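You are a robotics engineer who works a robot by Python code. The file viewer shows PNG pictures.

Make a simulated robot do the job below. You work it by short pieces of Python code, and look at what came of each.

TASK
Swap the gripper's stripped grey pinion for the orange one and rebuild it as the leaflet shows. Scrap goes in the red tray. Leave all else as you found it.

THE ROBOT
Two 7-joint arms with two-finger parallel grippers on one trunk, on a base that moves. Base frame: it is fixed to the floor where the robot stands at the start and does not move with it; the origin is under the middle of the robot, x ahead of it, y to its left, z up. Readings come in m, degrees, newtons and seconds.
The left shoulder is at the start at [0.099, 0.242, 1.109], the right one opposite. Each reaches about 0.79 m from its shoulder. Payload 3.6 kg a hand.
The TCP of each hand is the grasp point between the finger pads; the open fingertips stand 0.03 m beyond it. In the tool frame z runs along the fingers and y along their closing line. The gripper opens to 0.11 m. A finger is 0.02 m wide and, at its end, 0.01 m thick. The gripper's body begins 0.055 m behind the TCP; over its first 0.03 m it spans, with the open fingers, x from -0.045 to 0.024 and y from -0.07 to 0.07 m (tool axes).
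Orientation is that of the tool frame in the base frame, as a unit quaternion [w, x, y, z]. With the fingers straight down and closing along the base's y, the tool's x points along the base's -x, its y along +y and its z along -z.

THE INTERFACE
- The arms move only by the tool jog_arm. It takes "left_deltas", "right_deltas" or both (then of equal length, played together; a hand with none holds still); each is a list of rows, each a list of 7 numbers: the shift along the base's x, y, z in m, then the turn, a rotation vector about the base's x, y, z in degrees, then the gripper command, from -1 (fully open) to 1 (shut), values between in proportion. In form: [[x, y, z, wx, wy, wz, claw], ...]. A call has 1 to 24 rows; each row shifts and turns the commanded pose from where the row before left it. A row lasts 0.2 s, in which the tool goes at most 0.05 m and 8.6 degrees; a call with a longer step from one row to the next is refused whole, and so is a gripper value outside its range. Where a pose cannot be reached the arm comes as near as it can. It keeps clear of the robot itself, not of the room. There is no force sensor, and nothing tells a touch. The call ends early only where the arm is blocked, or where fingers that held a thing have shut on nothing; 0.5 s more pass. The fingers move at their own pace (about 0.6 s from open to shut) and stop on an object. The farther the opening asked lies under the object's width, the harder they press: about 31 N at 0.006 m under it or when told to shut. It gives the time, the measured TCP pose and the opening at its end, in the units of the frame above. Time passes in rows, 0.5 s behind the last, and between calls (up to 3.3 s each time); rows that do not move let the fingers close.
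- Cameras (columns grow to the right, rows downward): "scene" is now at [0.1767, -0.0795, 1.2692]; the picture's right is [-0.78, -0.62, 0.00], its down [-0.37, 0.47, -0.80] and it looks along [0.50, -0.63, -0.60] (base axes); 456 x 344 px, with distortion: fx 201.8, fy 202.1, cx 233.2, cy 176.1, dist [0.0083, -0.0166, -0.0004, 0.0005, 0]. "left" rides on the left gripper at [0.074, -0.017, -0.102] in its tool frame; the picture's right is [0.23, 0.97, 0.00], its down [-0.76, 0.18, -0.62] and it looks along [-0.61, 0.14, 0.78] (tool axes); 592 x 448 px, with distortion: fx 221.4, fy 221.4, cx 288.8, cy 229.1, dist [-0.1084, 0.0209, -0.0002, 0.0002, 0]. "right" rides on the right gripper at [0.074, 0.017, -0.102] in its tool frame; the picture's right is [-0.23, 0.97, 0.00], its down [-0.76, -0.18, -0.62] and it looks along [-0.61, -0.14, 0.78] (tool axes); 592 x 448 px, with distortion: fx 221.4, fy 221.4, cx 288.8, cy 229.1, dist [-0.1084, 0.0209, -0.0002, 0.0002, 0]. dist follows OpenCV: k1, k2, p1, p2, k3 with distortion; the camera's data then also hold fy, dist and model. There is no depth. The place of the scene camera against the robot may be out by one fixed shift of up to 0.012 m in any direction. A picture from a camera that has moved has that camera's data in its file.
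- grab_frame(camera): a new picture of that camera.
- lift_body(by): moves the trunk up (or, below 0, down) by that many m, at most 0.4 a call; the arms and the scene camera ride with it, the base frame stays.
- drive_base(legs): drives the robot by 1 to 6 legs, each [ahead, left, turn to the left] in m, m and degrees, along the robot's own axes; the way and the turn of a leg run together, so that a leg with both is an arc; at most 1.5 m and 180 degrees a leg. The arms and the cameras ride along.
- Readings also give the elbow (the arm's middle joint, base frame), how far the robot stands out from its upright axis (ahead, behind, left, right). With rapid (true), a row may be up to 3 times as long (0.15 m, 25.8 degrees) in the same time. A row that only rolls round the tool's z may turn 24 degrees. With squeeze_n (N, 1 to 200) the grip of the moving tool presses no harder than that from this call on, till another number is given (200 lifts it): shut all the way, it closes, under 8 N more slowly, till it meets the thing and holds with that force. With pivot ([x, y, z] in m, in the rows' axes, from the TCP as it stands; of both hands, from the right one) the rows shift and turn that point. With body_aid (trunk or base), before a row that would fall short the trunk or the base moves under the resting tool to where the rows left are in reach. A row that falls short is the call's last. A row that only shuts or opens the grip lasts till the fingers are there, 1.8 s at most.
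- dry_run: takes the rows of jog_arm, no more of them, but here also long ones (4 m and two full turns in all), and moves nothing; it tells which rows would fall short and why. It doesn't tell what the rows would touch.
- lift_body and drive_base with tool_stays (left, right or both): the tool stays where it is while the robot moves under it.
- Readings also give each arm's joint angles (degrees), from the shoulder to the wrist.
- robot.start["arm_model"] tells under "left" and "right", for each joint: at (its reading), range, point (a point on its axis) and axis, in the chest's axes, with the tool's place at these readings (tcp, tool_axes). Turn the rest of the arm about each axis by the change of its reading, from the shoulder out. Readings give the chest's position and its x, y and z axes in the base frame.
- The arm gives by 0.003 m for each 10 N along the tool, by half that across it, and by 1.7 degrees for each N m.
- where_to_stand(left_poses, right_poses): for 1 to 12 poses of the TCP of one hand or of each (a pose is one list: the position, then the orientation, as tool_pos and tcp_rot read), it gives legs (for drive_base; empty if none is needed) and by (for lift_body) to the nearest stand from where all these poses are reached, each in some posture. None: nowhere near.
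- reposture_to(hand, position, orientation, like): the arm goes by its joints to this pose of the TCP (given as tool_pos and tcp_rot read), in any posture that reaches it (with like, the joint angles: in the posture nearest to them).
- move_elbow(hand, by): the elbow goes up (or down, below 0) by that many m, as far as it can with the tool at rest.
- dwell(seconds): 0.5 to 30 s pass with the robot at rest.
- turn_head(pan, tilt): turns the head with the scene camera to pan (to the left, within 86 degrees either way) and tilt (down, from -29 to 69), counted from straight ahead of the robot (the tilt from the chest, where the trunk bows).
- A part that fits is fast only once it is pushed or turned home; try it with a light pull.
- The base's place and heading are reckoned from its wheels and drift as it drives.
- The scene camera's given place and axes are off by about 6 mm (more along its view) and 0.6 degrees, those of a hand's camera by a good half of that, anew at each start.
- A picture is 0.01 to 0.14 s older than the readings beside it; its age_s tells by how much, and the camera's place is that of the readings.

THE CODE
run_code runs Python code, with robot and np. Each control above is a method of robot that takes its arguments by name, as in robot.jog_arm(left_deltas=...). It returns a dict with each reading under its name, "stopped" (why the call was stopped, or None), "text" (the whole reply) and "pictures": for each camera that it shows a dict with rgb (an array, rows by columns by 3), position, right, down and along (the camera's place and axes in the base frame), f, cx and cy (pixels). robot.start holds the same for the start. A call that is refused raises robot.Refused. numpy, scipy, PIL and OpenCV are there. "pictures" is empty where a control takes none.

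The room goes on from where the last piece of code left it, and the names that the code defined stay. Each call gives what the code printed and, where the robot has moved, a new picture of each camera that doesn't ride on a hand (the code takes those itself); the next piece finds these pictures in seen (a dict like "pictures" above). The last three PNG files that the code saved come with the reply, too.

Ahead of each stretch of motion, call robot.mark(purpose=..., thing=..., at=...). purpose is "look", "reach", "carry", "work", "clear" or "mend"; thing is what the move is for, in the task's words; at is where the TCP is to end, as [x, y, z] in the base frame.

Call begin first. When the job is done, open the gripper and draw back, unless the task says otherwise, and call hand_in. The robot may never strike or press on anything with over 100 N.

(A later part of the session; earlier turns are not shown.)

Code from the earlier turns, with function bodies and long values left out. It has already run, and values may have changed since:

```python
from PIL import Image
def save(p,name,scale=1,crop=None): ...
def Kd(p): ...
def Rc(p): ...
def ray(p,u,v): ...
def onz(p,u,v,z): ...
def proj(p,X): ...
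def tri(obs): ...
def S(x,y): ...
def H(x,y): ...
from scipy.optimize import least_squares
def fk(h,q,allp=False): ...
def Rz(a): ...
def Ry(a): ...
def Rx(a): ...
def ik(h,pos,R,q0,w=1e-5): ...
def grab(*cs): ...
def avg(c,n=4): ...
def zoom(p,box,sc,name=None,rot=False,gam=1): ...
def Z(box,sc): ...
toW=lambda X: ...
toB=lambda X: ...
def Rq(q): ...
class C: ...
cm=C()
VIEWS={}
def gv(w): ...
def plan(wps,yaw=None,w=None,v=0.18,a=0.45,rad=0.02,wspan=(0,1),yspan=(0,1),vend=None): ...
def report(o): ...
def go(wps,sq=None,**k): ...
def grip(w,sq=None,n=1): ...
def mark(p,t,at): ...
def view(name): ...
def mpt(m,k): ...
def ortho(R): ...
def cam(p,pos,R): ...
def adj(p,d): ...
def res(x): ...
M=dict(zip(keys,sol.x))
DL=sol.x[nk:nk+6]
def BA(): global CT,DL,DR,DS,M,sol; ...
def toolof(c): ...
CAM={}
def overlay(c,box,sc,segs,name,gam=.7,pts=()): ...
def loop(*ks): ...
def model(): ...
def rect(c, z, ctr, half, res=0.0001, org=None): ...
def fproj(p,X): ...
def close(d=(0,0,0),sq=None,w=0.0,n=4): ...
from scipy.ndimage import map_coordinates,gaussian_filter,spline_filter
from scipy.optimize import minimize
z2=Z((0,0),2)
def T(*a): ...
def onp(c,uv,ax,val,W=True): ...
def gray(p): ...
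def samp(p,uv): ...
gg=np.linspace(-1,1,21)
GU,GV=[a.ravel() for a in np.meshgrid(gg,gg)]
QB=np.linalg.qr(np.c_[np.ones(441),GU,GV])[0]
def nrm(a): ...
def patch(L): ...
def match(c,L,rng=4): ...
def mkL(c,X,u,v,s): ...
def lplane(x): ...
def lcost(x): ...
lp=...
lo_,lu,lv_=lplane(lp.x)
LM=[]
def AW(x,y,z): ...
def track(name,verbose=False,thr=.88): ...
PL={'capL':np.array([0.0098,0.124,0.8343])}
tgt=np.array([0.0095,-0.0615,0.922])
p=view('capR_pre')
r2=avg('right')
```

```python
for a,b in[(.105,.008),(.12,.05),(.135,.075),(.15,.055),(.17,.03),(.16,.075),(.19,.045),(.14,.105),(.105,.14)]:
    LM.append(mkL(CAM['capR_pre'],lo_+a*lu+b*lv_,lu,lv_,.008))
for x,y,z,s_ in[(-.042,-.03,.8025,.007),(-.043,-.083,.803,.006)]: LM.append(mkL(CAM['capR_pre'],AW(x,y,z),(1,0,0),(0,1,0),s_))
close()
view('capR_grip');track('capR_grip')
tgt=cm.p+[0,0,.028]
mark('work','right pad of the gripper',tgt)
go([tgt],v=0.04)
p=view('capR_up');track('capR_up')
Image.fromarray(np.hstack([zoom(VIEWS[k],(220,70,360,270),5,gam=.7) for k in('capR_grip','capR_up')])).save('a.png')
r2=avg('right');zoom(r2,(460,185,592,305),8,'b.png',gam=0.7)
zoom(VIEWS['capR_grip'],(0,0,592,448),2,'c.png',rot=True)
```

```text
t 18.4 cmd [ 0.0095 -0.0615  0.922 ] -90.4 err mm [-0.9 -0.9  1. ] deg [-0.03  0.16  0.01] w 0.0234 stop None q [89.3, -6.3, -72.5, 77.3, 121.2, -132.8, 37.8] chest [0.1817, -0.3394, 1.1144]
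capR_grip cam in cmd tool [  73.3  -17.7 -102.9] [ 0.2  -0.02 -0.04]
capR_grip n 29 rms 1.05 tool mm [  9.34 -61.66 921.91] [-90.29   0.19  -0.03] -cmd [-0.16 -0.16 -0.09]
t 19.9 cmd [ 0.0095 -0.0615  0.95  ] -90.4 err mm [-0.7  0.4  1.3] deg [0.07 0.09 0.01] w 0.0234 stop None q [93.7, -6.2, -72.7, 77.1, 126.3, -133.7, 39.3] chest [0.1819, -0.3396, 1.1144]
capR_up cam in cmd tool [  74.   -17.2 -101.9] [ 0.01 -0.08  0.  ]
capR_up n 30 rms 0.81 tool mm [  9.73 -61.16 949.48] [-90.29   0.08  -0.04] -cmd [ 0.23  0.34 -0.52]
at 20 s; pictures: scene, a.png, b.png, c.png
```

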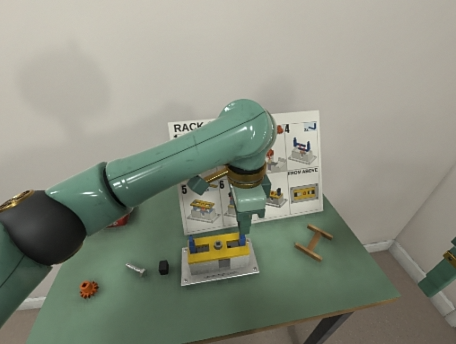

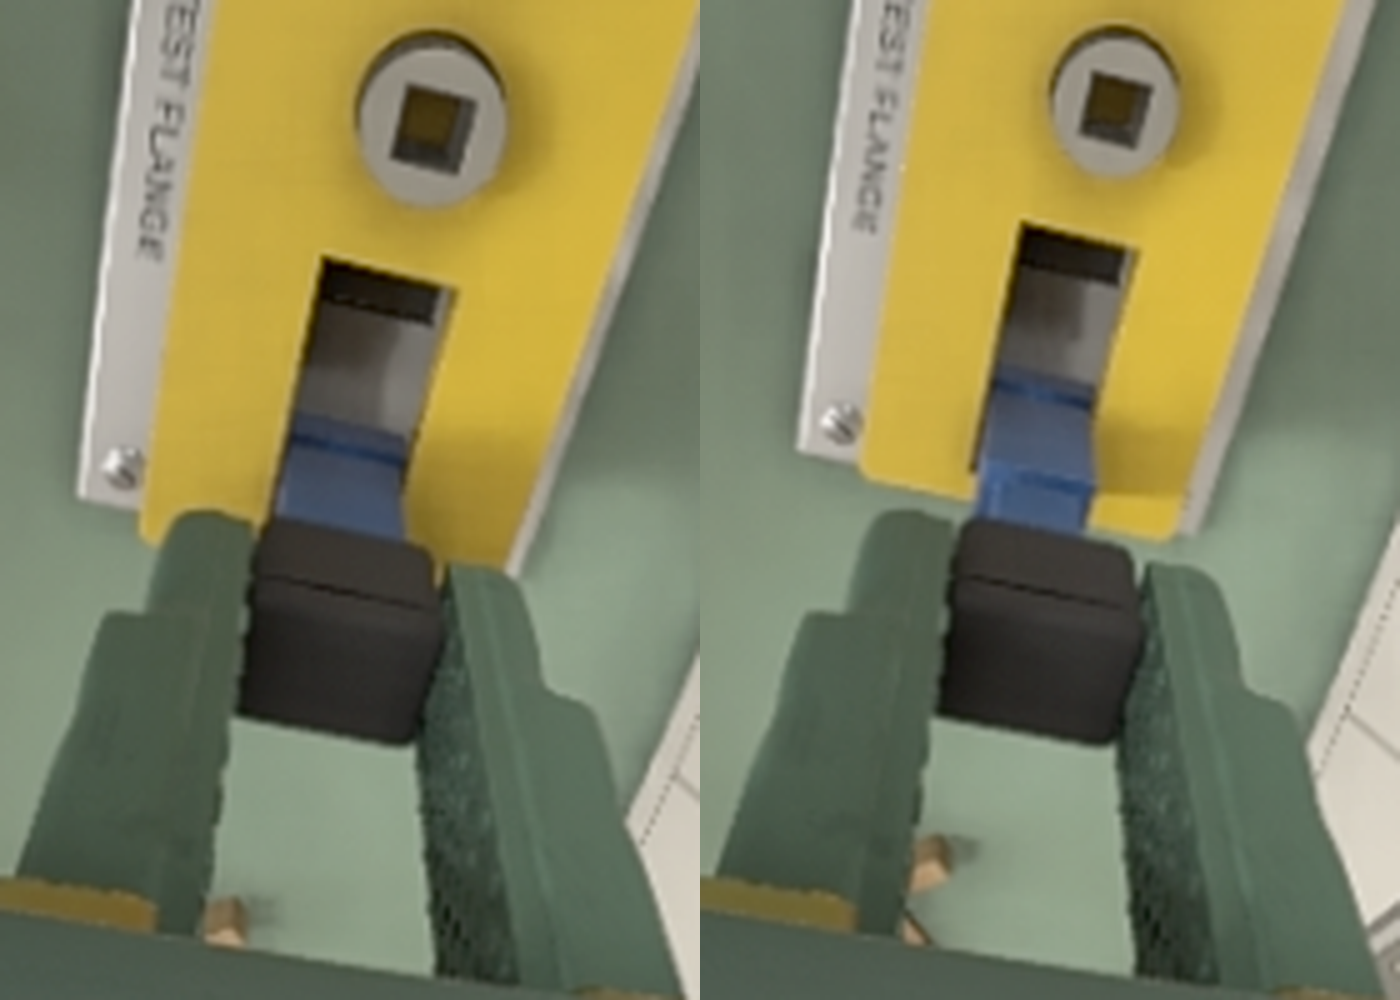

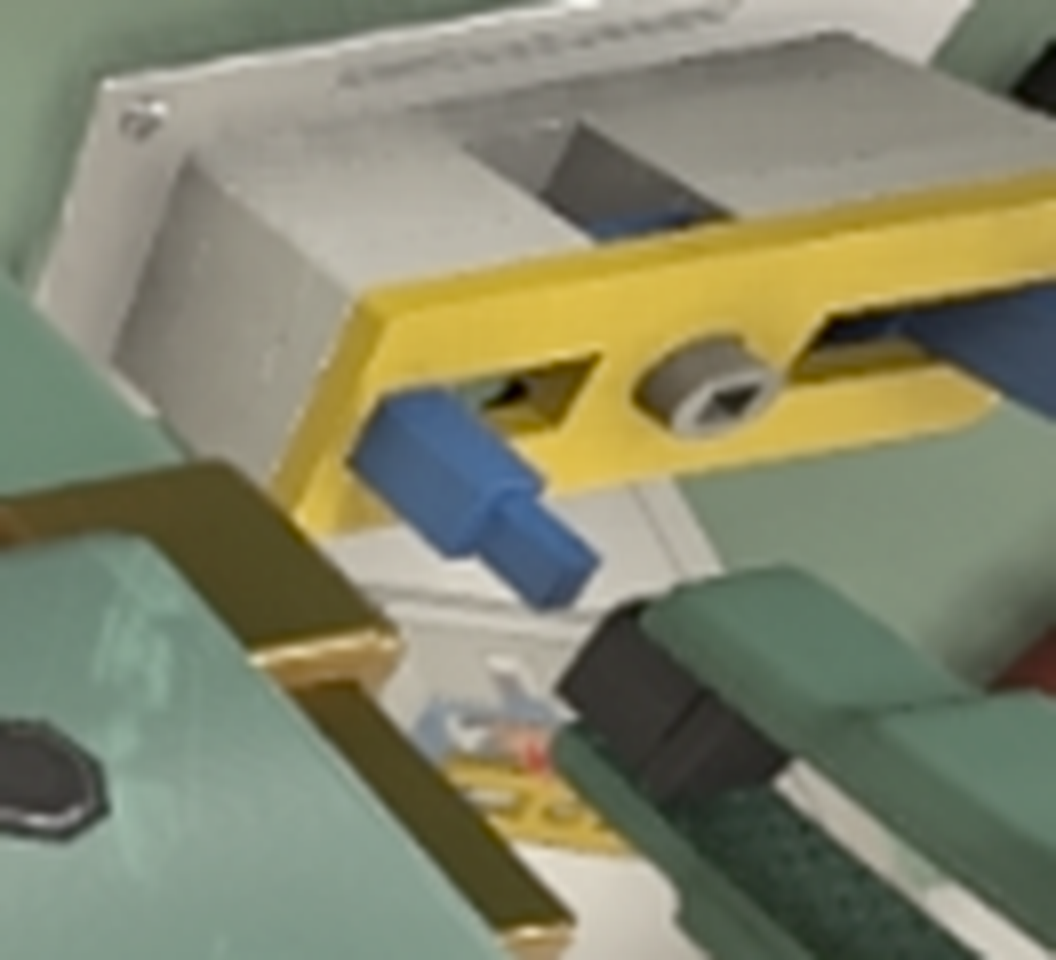

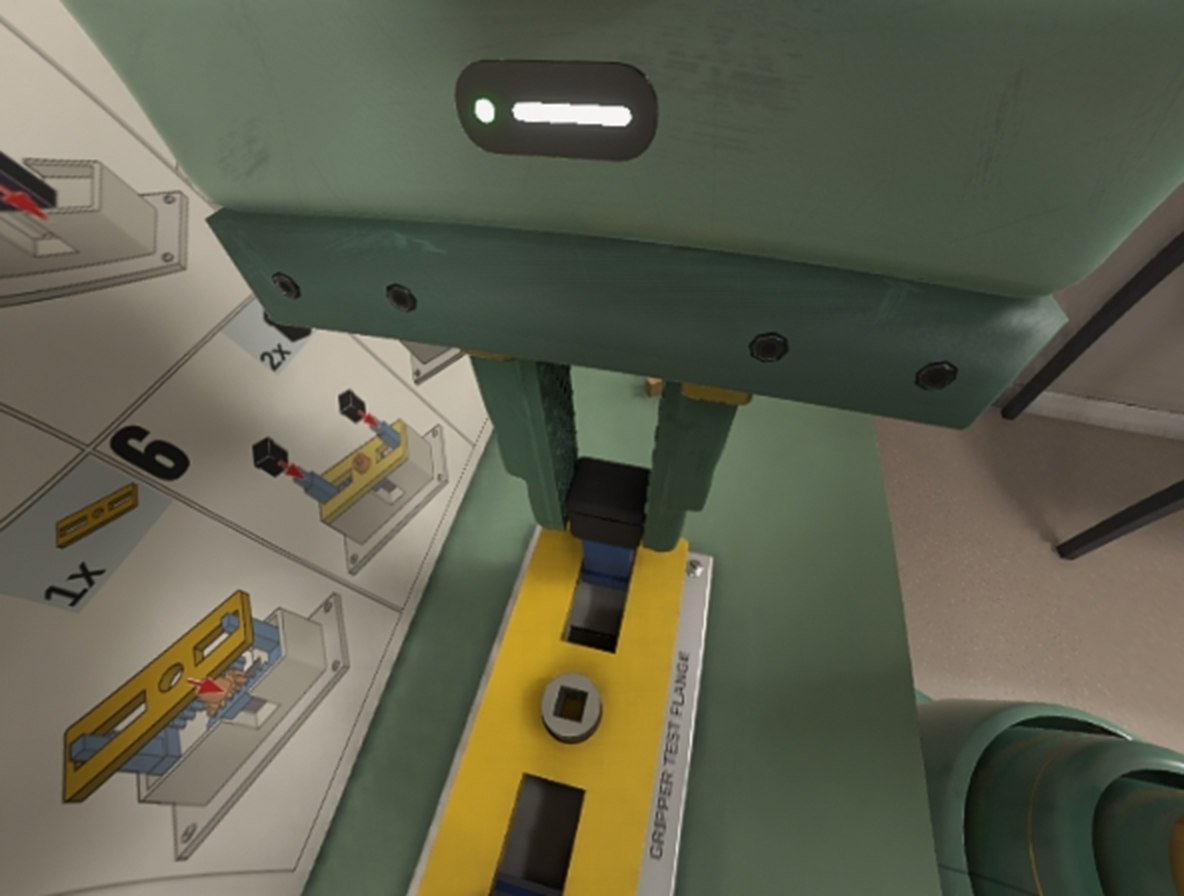

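```python
tgt=np.array([-0.085,-0.065,0.8335])
mark('carry','right pad of the gripper',tgt)
go([[-0.085,-0.065,0.952],tgt],rad=.045)
p=view('capR_down');track('capR_down');zoom(p,(200,0,592,300),3,'a.png',gam=.7)
overlay(CAM['capR_down'],(300,0,592,300),4,model(),'b.png')
```

```text
t 22.1 cmd [-0.085  -0.065   0.8335] -90.4 err mm [ 1.4 -0.2  1.2] deg [0.   0.   0.01] w 0.0234 stop None q [77.5, -3.8, -81.7, 94.7, 109.8, -126.2, 48.4] chest [0.1818, -0.3393, 1.1141]
capR_down cam in cmd tool [  73.3  -17.5 -102.8] [-0.01  0.02 -0.06]
capR_down few landmarks 2 (array([-0.085 , -0.0656,  0.8348]), array([-90.34,  -0.01,   0.02]))
code13:22: RuntimeWarning: invalid value encountered in cast
  cv2.polylines(im,[np.round(uv*16).astype(np.int32)],False,(255,0,255),1,cv2.LINE_AA,4)
at 22 s; pictures: scene, a.png, b.png
```

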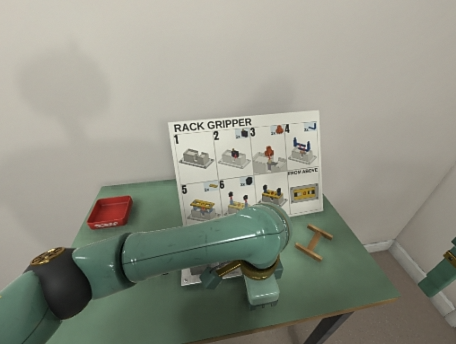

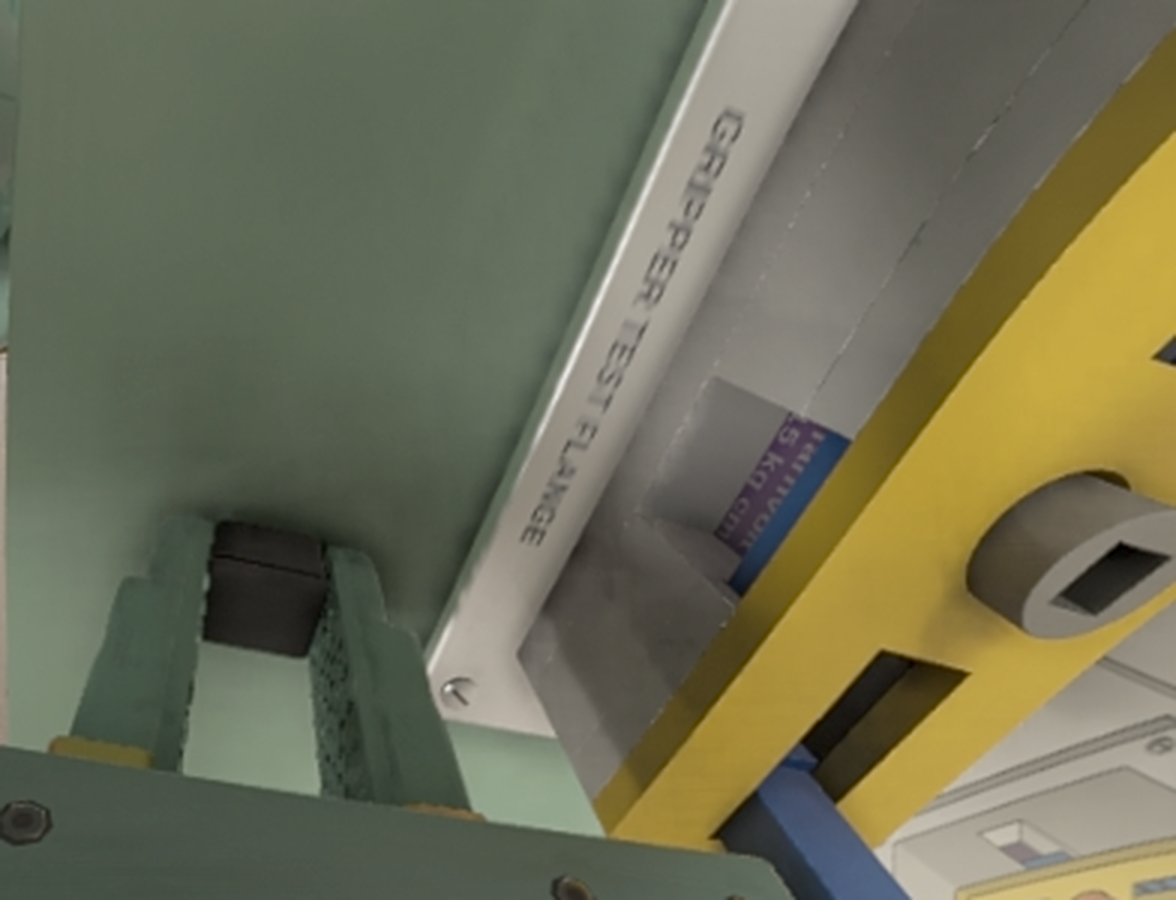

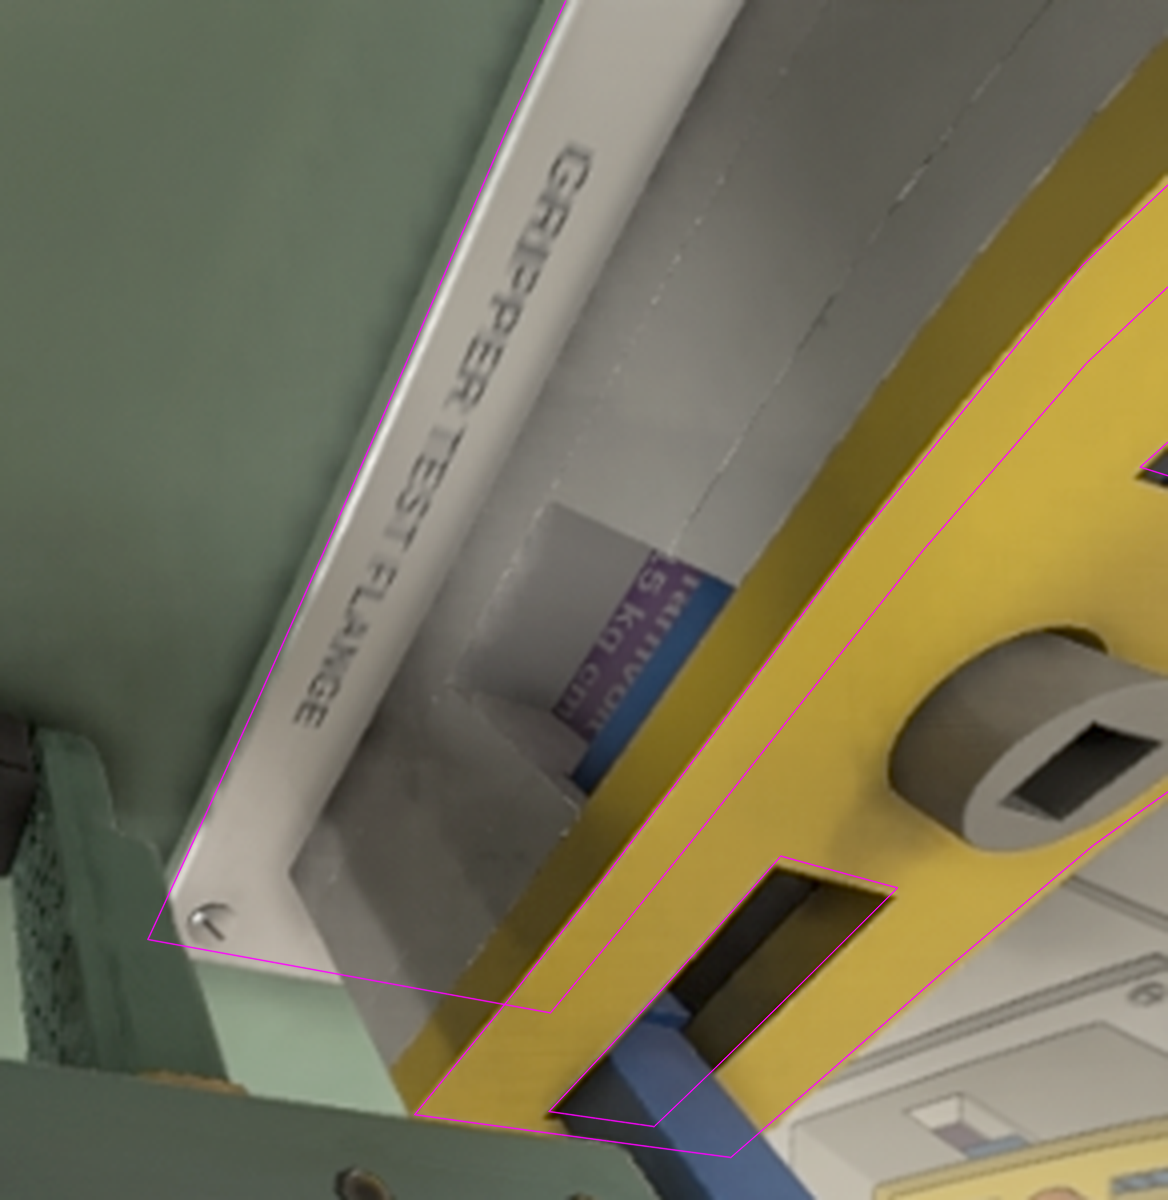

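```python
zz=Z((200,0),3);c=CAM['capR_down']
pts={'sRiF':(883,649),'sRiB':(970,673),'sRoF':(711,837),'cvRF':(611,836),'scRF':(457,691),'sLiF':(1154,359),'hub':(1110,578),'hsRF':(517,657)}
X=toB([mpt(M,k) for k in pts]);uv=np.array([zz(*a) for a in pts.values()])
s_=least_squares(lambda d:np.r_[(fproj(adj(c,d),X)-uv).ravel()/.6,d[:3]/.0015,d[3:]/.002],np.zeros(6),x_scale=1e-3,loss='soft_l1');c=CAM['capR_down']=adj(c,s_.x);print(s_.fun.round(1),toolof(c))
for a in[(850,440),(738,597),(900,460),(1000,230),(1100,215),(595,803),(715,378),(640,515)]: print(a,onp(c,zz(*a),0,M['cx']-.0286))
```

```text
[ 0.4 -0.1  0.5 -0.5 -0.3  0.7 -0.5  2.5  1.3 -0.4 -1.9  1.1  2.7 -1.6 -1.  -2.9 -0.1 -0.7 -0.2 -0.1  0.1 -0.3] (array([-0.0853, -0.0647,  0.8345]), array([-90.3,  -0. ,   0. ]))
(850, 440) [-0.0197 -0.0025  0.8516]
(738, 597) [-0.0197 -0.0275  0.8508]
(900, 460) [-0.0197 -0.0021  0.8601]
(1000, 230) [-0.0197  0.022   0.852 ]
(1100, 215) [-0.0197  0.0232  0.8607]
(595, 803) [-0.0197 -0.0724  0.8521]
(715, 378) [-0.0197 -0.0026  0.8184]
(640, 515) [-0.0197 -0.0286  0.8185]
at 22 s; pictures: none, as the robot has not moved
```

```python
PL['capR']=cm.p.copy()
mark('clear','right pad of the gripper',cm.p)
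close(w=0.04)
tgt=np.array([0.0099,-0.0057,0.8842])
mark('reach','yellow cover of the gripper',tgt)
go([[-0.085,-0.065,0.875],[-0.07,-0.02,0.928],[0.0099,-0.0057,0.928],tgt],rad=.025,w=0.074,wspan=(.25,.6))
p=view('cov_pre');track('cov_pre');overlay(CAM['cov_pre'],(170,30,430,290),4,model(),'a.png')
r2=avg('right');zoom(r2,(460,165,592,285),8,'b.png',gam=0.7)
```

```text
t 22.9 cmd [-0.085  -0.065   0.8335] -90.4 err mm [ 1.7 -0.9 -2.3] deg [-0.03  0.16  0.01] w 0.0408 stop None q [77.2, -3.8, -81.7, 94.5, 109.4, -126.0, 48.1] chest [0.1821, -0.3397, 1.1138]
t 25.9 cmd [ 0.0099 -0.0057  0.8842] -90.4 err mm [-1.3 -1.4 -1.2] deg [-0.09  0.07  0.1 ] w 0.0739 stop None q [82.5, 3.8, -71.9, 88.5, 117.7, -132.9, 37.2] chest [0.1821, -0.3396, 1.1139]
cov_pre cam in cmd tool [  73.   -19.9 -101.8] [ 0.09 -0.14 -0.03]
cov_pre n 26 rms 2.63 tool mm [  8.03  -6.73 883.39] [-90.2   -0.05  -0.08] -cmd [-1.87 -1.03 -0.81]
at 26 s; pictures: scene, a.png, b.png
```

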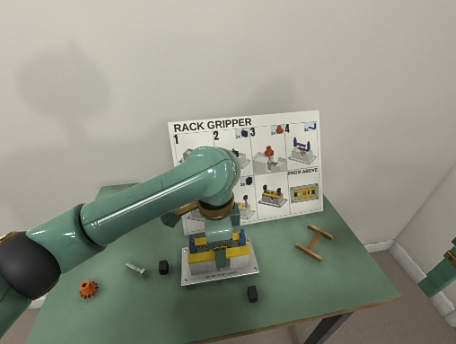

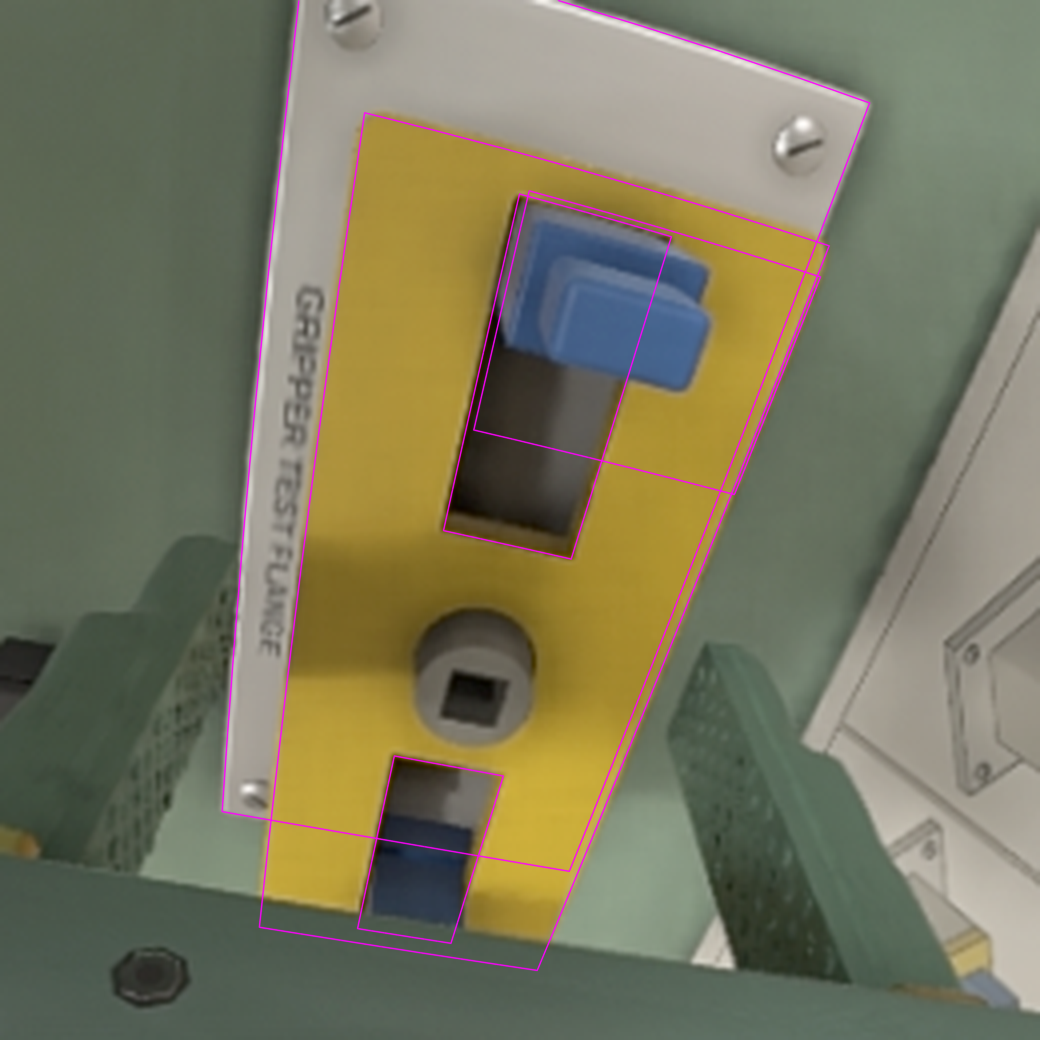

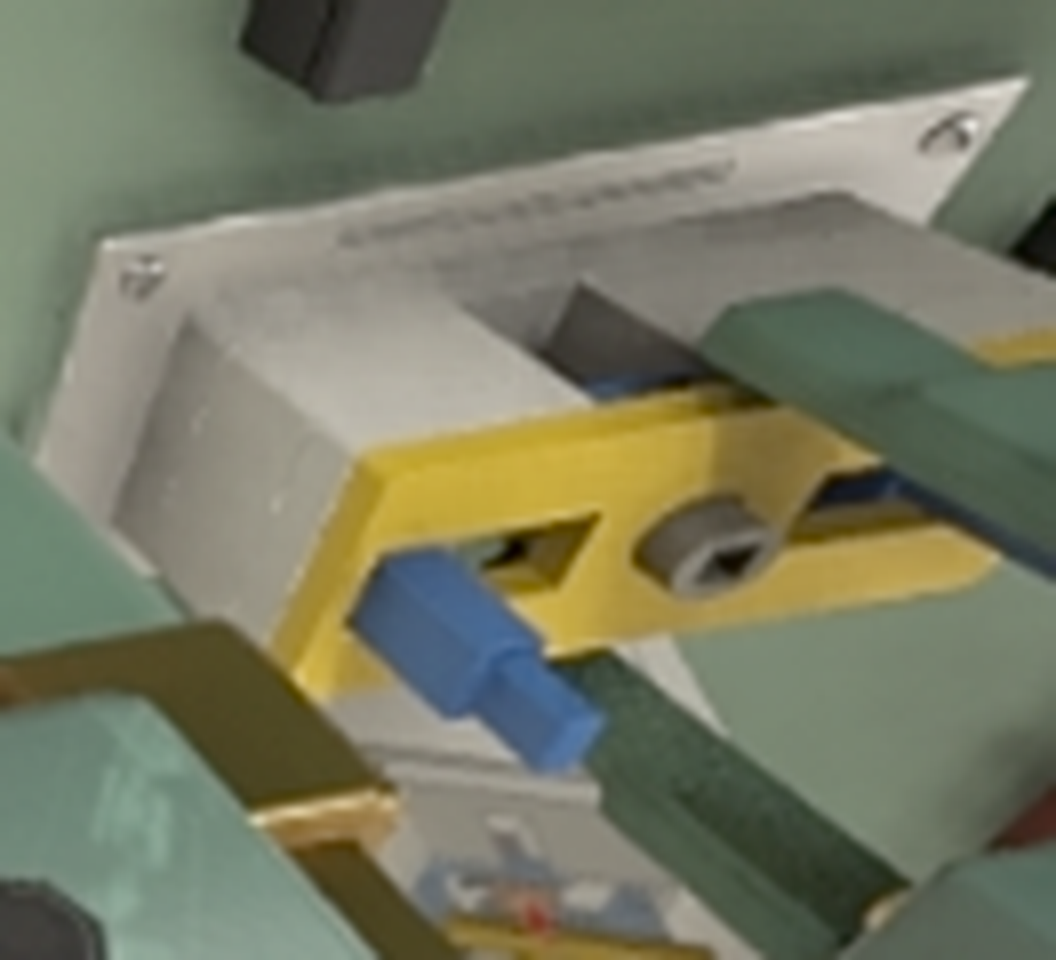

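```python
close((.0005,.0007,0))
p=view('cov_grip');track('cov_grip',True);overlay(CAM['cov_grip'],(170,30,430,290),4,model()[:4],'a.png')
r2=avg('right');zoom(r2,(490,175,592,265),11,'b.png',gam=0.7)
```

```text
t 27.0 cmd [ 0.0104 -0.005   0.8842] -90.4 err mm [-0.6 -1.2 -1.2] deg [-0.12  0.22  0.01] w 0.0571 stop None q [82.6, 3.8, -71.7, 88.1, 117.8, -132.9, 36.8] chest [0.1821, -0.3396, 1.1139]
cov_grip cam in cmd tool [  73.   -18.3 -101.9] [ 0.18 -0.18  0.06]
cov_grip n 25 rms 3.0 tool mm [  9.75  -6.1  883.69] [-90.31   0.09  -0.12] -cmd [-0.65 -1.1  -0.51]
[(0, 0.94, [-0.6, 0.1]), (3, 0.93, [0.3, -0.9]), (4, 0.93, [0.0, 1.1]), (5, 0.96, [1.2, 0.5]), (6, 0.94, [-0.6, 1.1]), (7, 0.96, [-0.6, 0.2]), (8, 0.9, [0.3, -0.3]), (9, 0.94, [0.6, -0.7]), (10, 0.93, [-0.2, -0.4]), (11, 0.93, [1.0, 0.8]), (12, 0.95, [0.7, -0.6]), (13, 0.92, [1.3, 3.0]), (14, 0.93, [1.2, 0.2]), (17, 0.94, [-1.9, -0.2]), (18, 0.97, [-0.7, 0.2]), (20, 0.98, [-0.8, 0.2]), (23, 0.96, [0.0, -0.2]), (24, 0.98, [0.0, 0.2]), (25, 0.97, [0.0, 20.6]), (26, 0.97, [-1.3, 0.6]), (27, 0.93, [6.4, -2.1]), (29, 0.96, [0.1, -0.7]), (30, 0.99, [0.1, -0.1]), (31, 0.89, [-0.4, -0.5]), (37, 0.99, [0.5, 0.6])]
at 27 s; pictures: scene, a.png, b.png
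```

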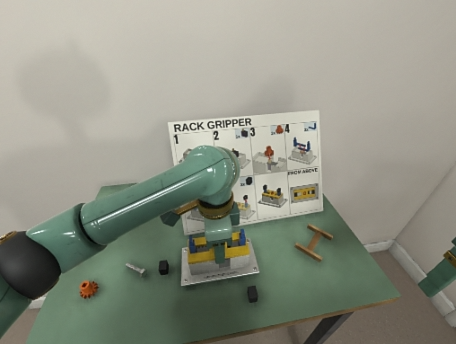

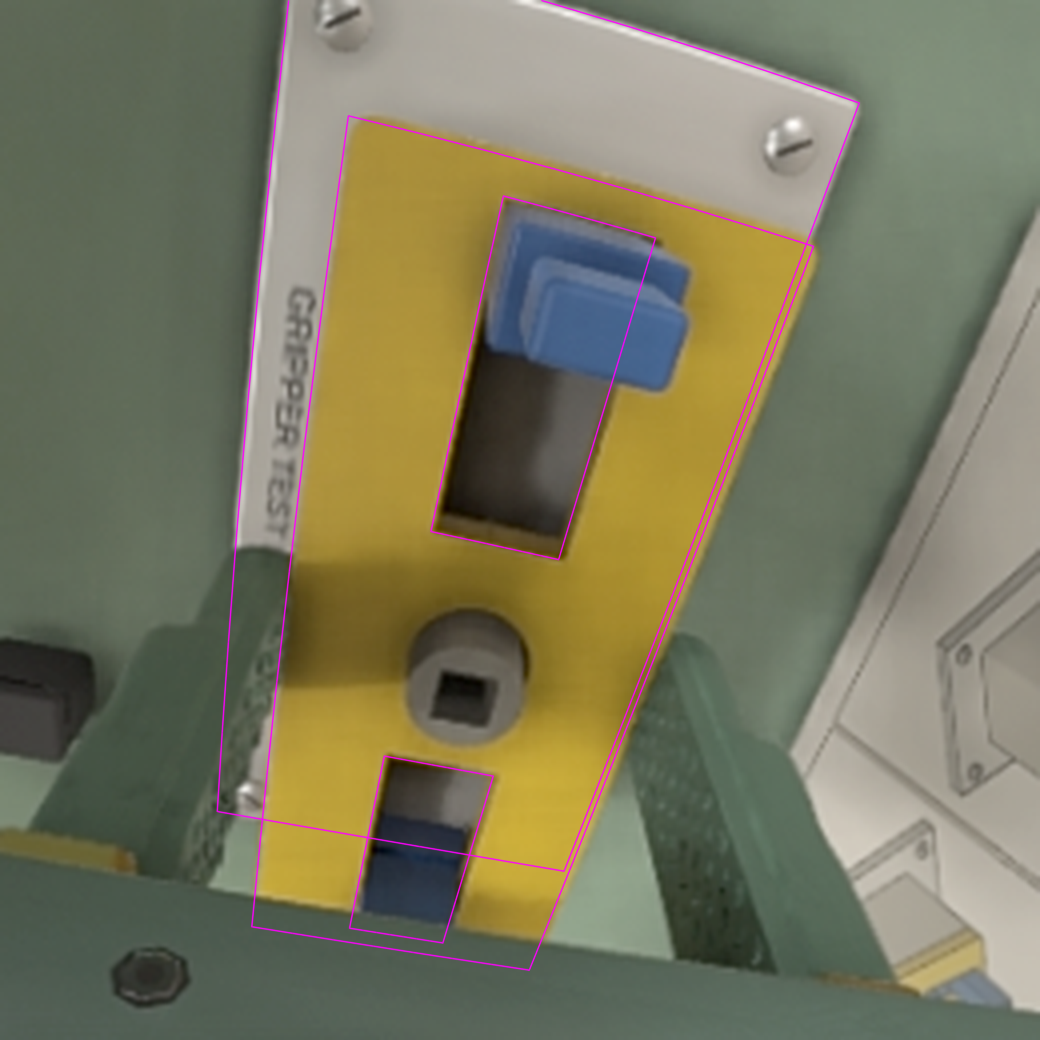

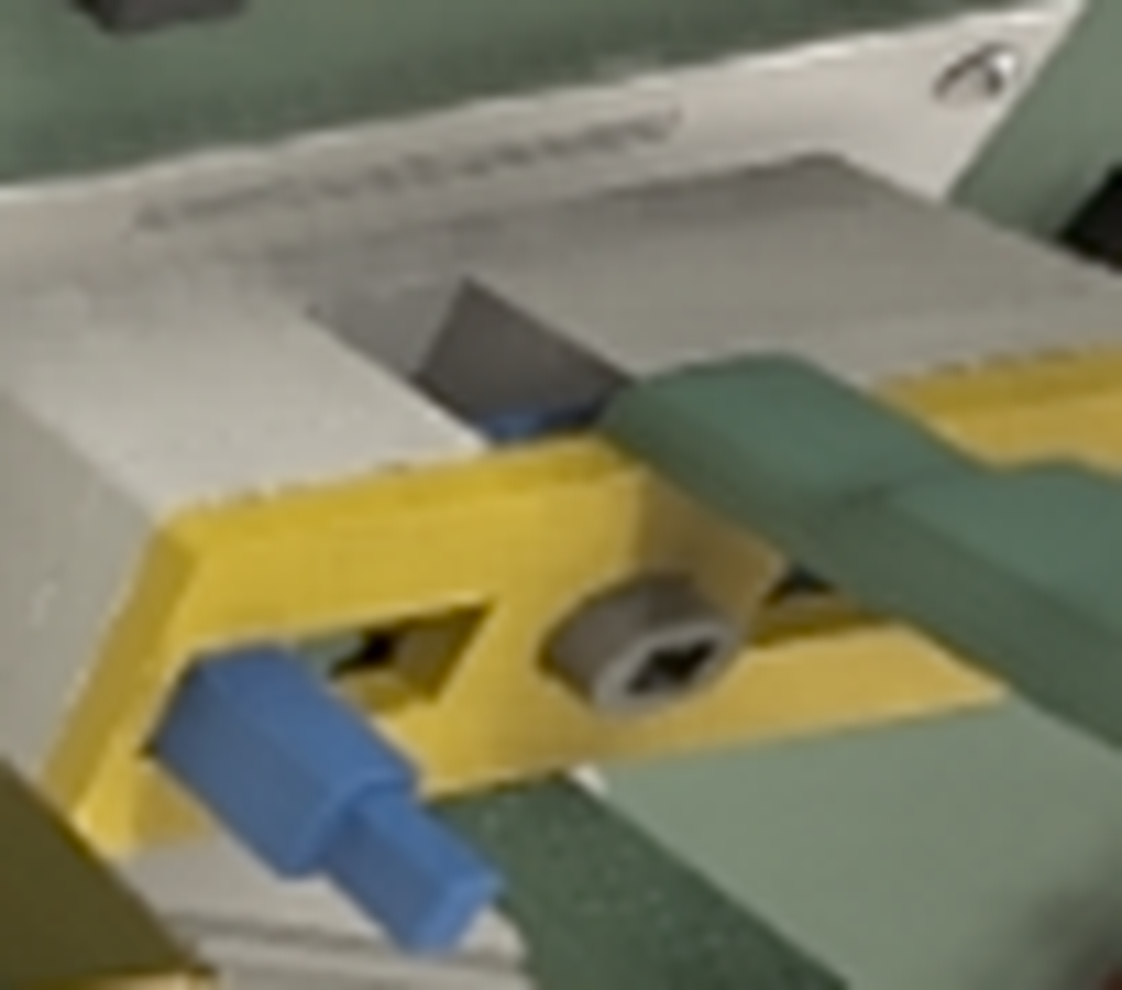

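```python
LM=[L for i,L in enumerate(LM) if i not in(25,)]
tgt=cm.p+[-.0005,0,.016]
mark('work','yellow cover of the gripper',tgt)
go([tgt],v=0.025)
p=view('cov_up1');track('cov_up1');zoom(p,(170,30,430,290),4,'a.png',gam=.7)
r2=avg('right');zoom(r2,(480,175,592,285),10,'b.png',gam=0.7)
```

```text
t 28.4 cmd [ 0.0099 -0.005   0.9002] -90.4 err mm [ 0.4 -0.3  0.7] deg [-0.03  0.16  0.1 ] w 0.0571 stop None q [85.4, 4.1, -72.1, 88.5, 120.9, -133.3, 38.0] chest [0.1821, -0.3396, 1.1139]
cov_up1 cam in cmd tool [  72.6  -16.6 -102.9] [ 0.15 -0.11 -0.11]
cov_up1 n 26 rms 0.75 tool mm [ 10.37  -5.02 900.06] [-90.24   0.13  -0.05] -cmd [ 0.47 -0.02 -0.14]
at 29 s; pictures: scene, a.png, b.png
```

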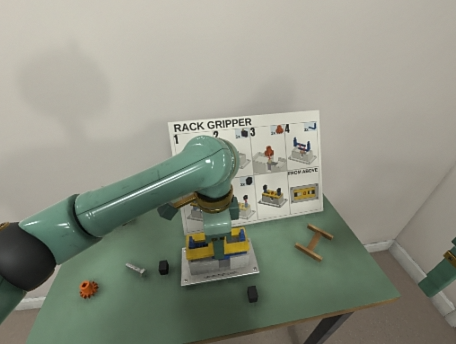

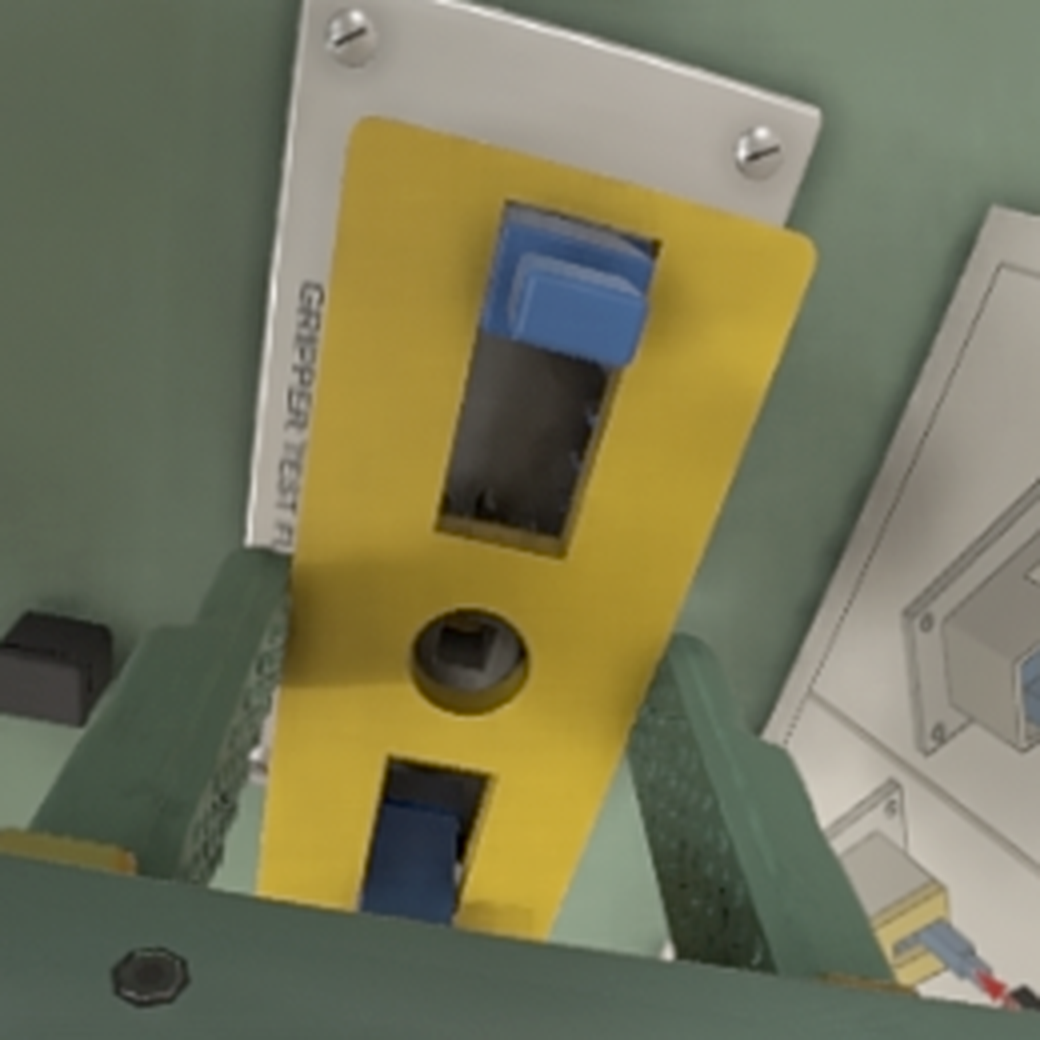

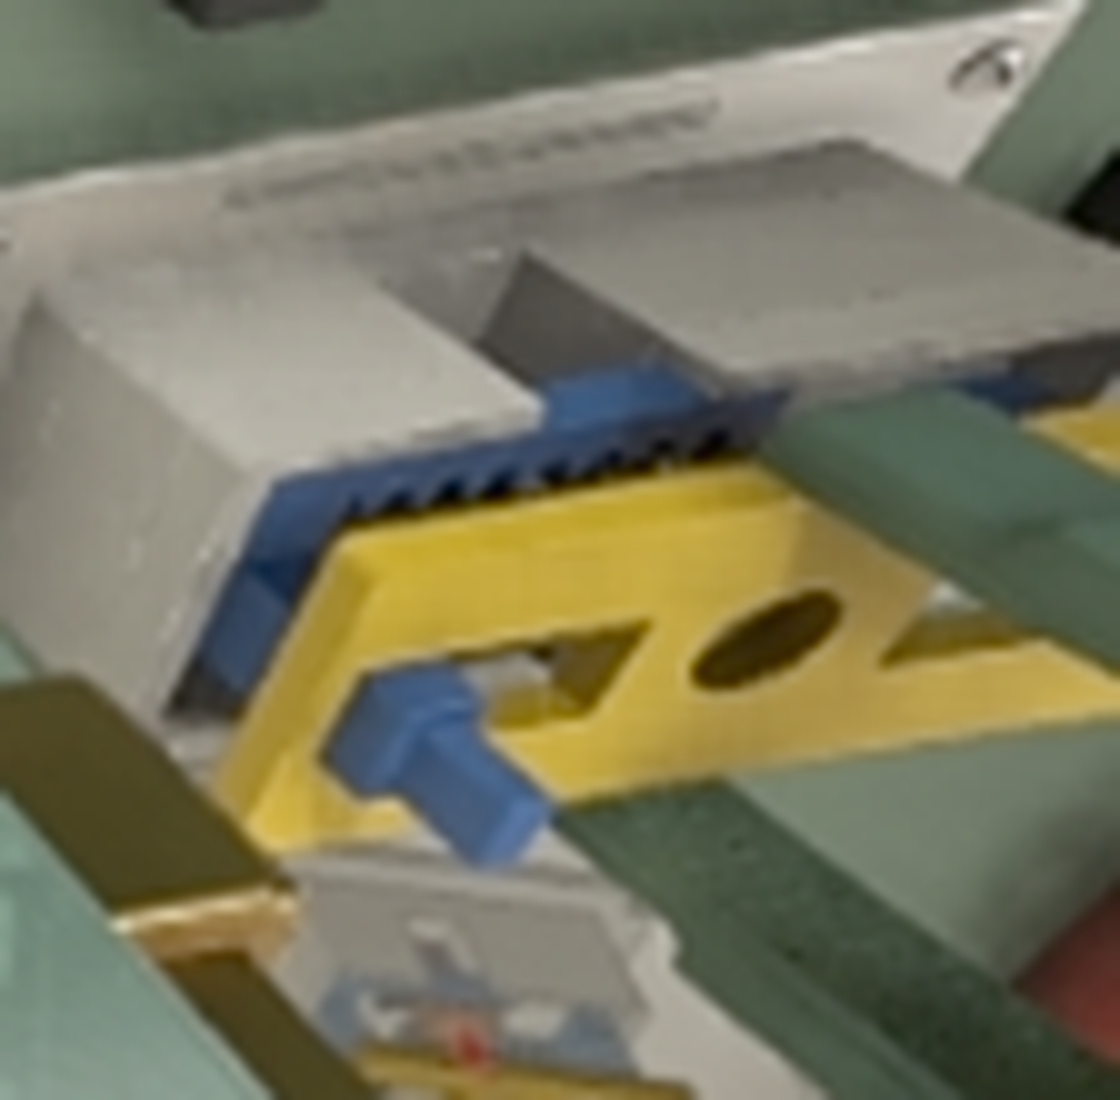

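```python
tgt=np.array([0.0095,-0.0054,0.946])
mark('carry','yellow cover of the gripper',tgt)
go([tgt],v=0.05)
p=view('cov_up2');track('cov_up2');zoom(p,(170,30,430,290),4,'a.png',gam=.7)
r3=avg('right');zoom(r3,(480,175,592,305),9,'b.png',gam=0.7)
```

```text
t 30.3 cmd [ 0.0095 -0.0054  0.946 ] -90.4 err mm [-1.6  1.2  0.6] deg [-0.19  0.13  0.1 ] w 0.0571 stop None q [92.4, 4.4, -72.2, 88.9, 129.6, -135.4, 41.6] chest [0.1818, -0.3416, 1.1128]
cov_up2 cam in cmd tool [  75.3  -18.  -102.7] [ 0.16 -0.1   0.01]
cov_up2 n 29 rms 0.55 tool mm [  9.3  -3.9 945.7] [-90.29   0.1   -0.08] -cmd [-0.2  1.5 -0.3]
at 30 s; pictures: scene, a.png, b.png
```

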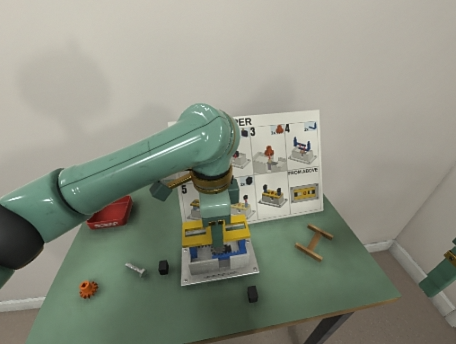

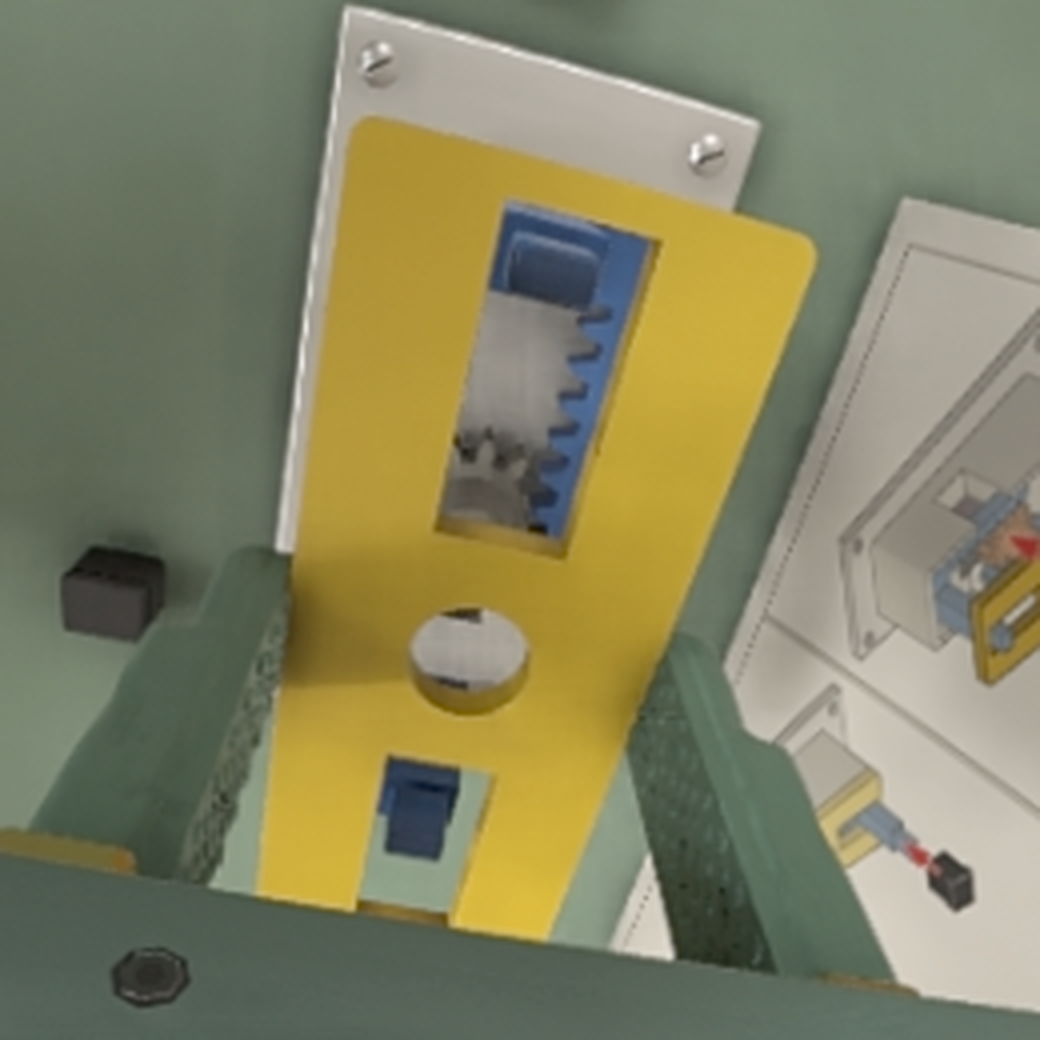

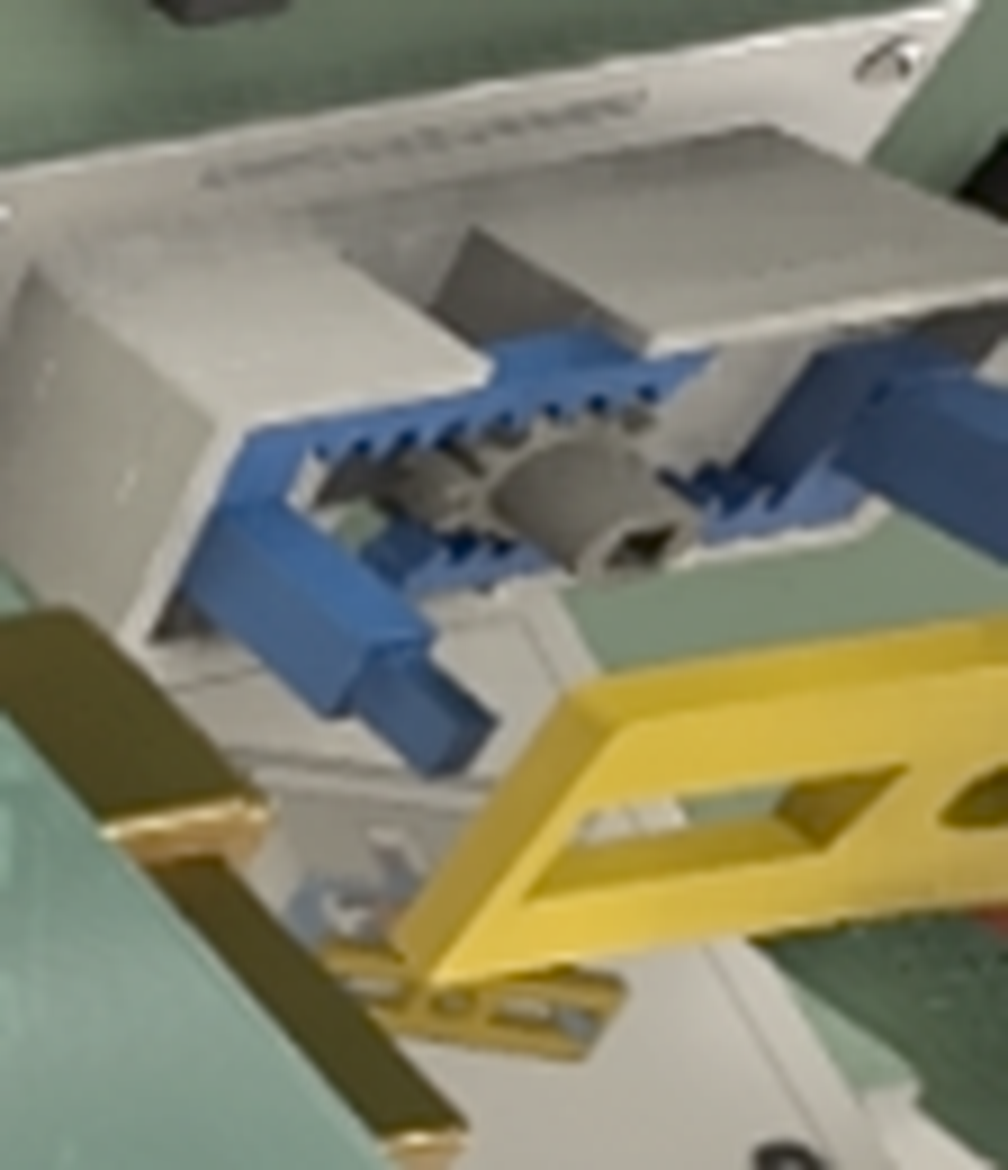

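```python
tgt=np.array([-0.084,0.115,0.832])
mark('carry','yellow cover of the gripper',tgt)
go([[-0.084,0.115,0.95],tgt],rad=.05)
p=view('cov_down');track('cov_down');zoom(p,(150,0,592,320),3,'a.png',gam=.7)
s2=avg('scene');zoom(s2,(170,215,270,305),10,'b.png',gam=0.7)
```

```text
t 32.9 cmd [-0.084  0.115  0.832] -90.4 err mm [ 0.5 -2.5 -0.2] deg [-0.19  0.13  0.1 ] w 0.0571 stop None q [71.0, 28.4, -74.2, 122.7, 113.8, -130.9, 44.7] chest [0.1831, -0.3398, 1.1136]
cov_down cam in cmd tool [  71.9  -16.3 -102.6] [ 0.17 -0.07 -0.15]
cov_down n 9 rms 2.87 tool mm [-85.48 114.5  831.85] [-90.3    0.14  -0.07] -cmd [-1.48 -0.5  -0.15]
at 33 s; pictures: scene, a.png, b.png
```

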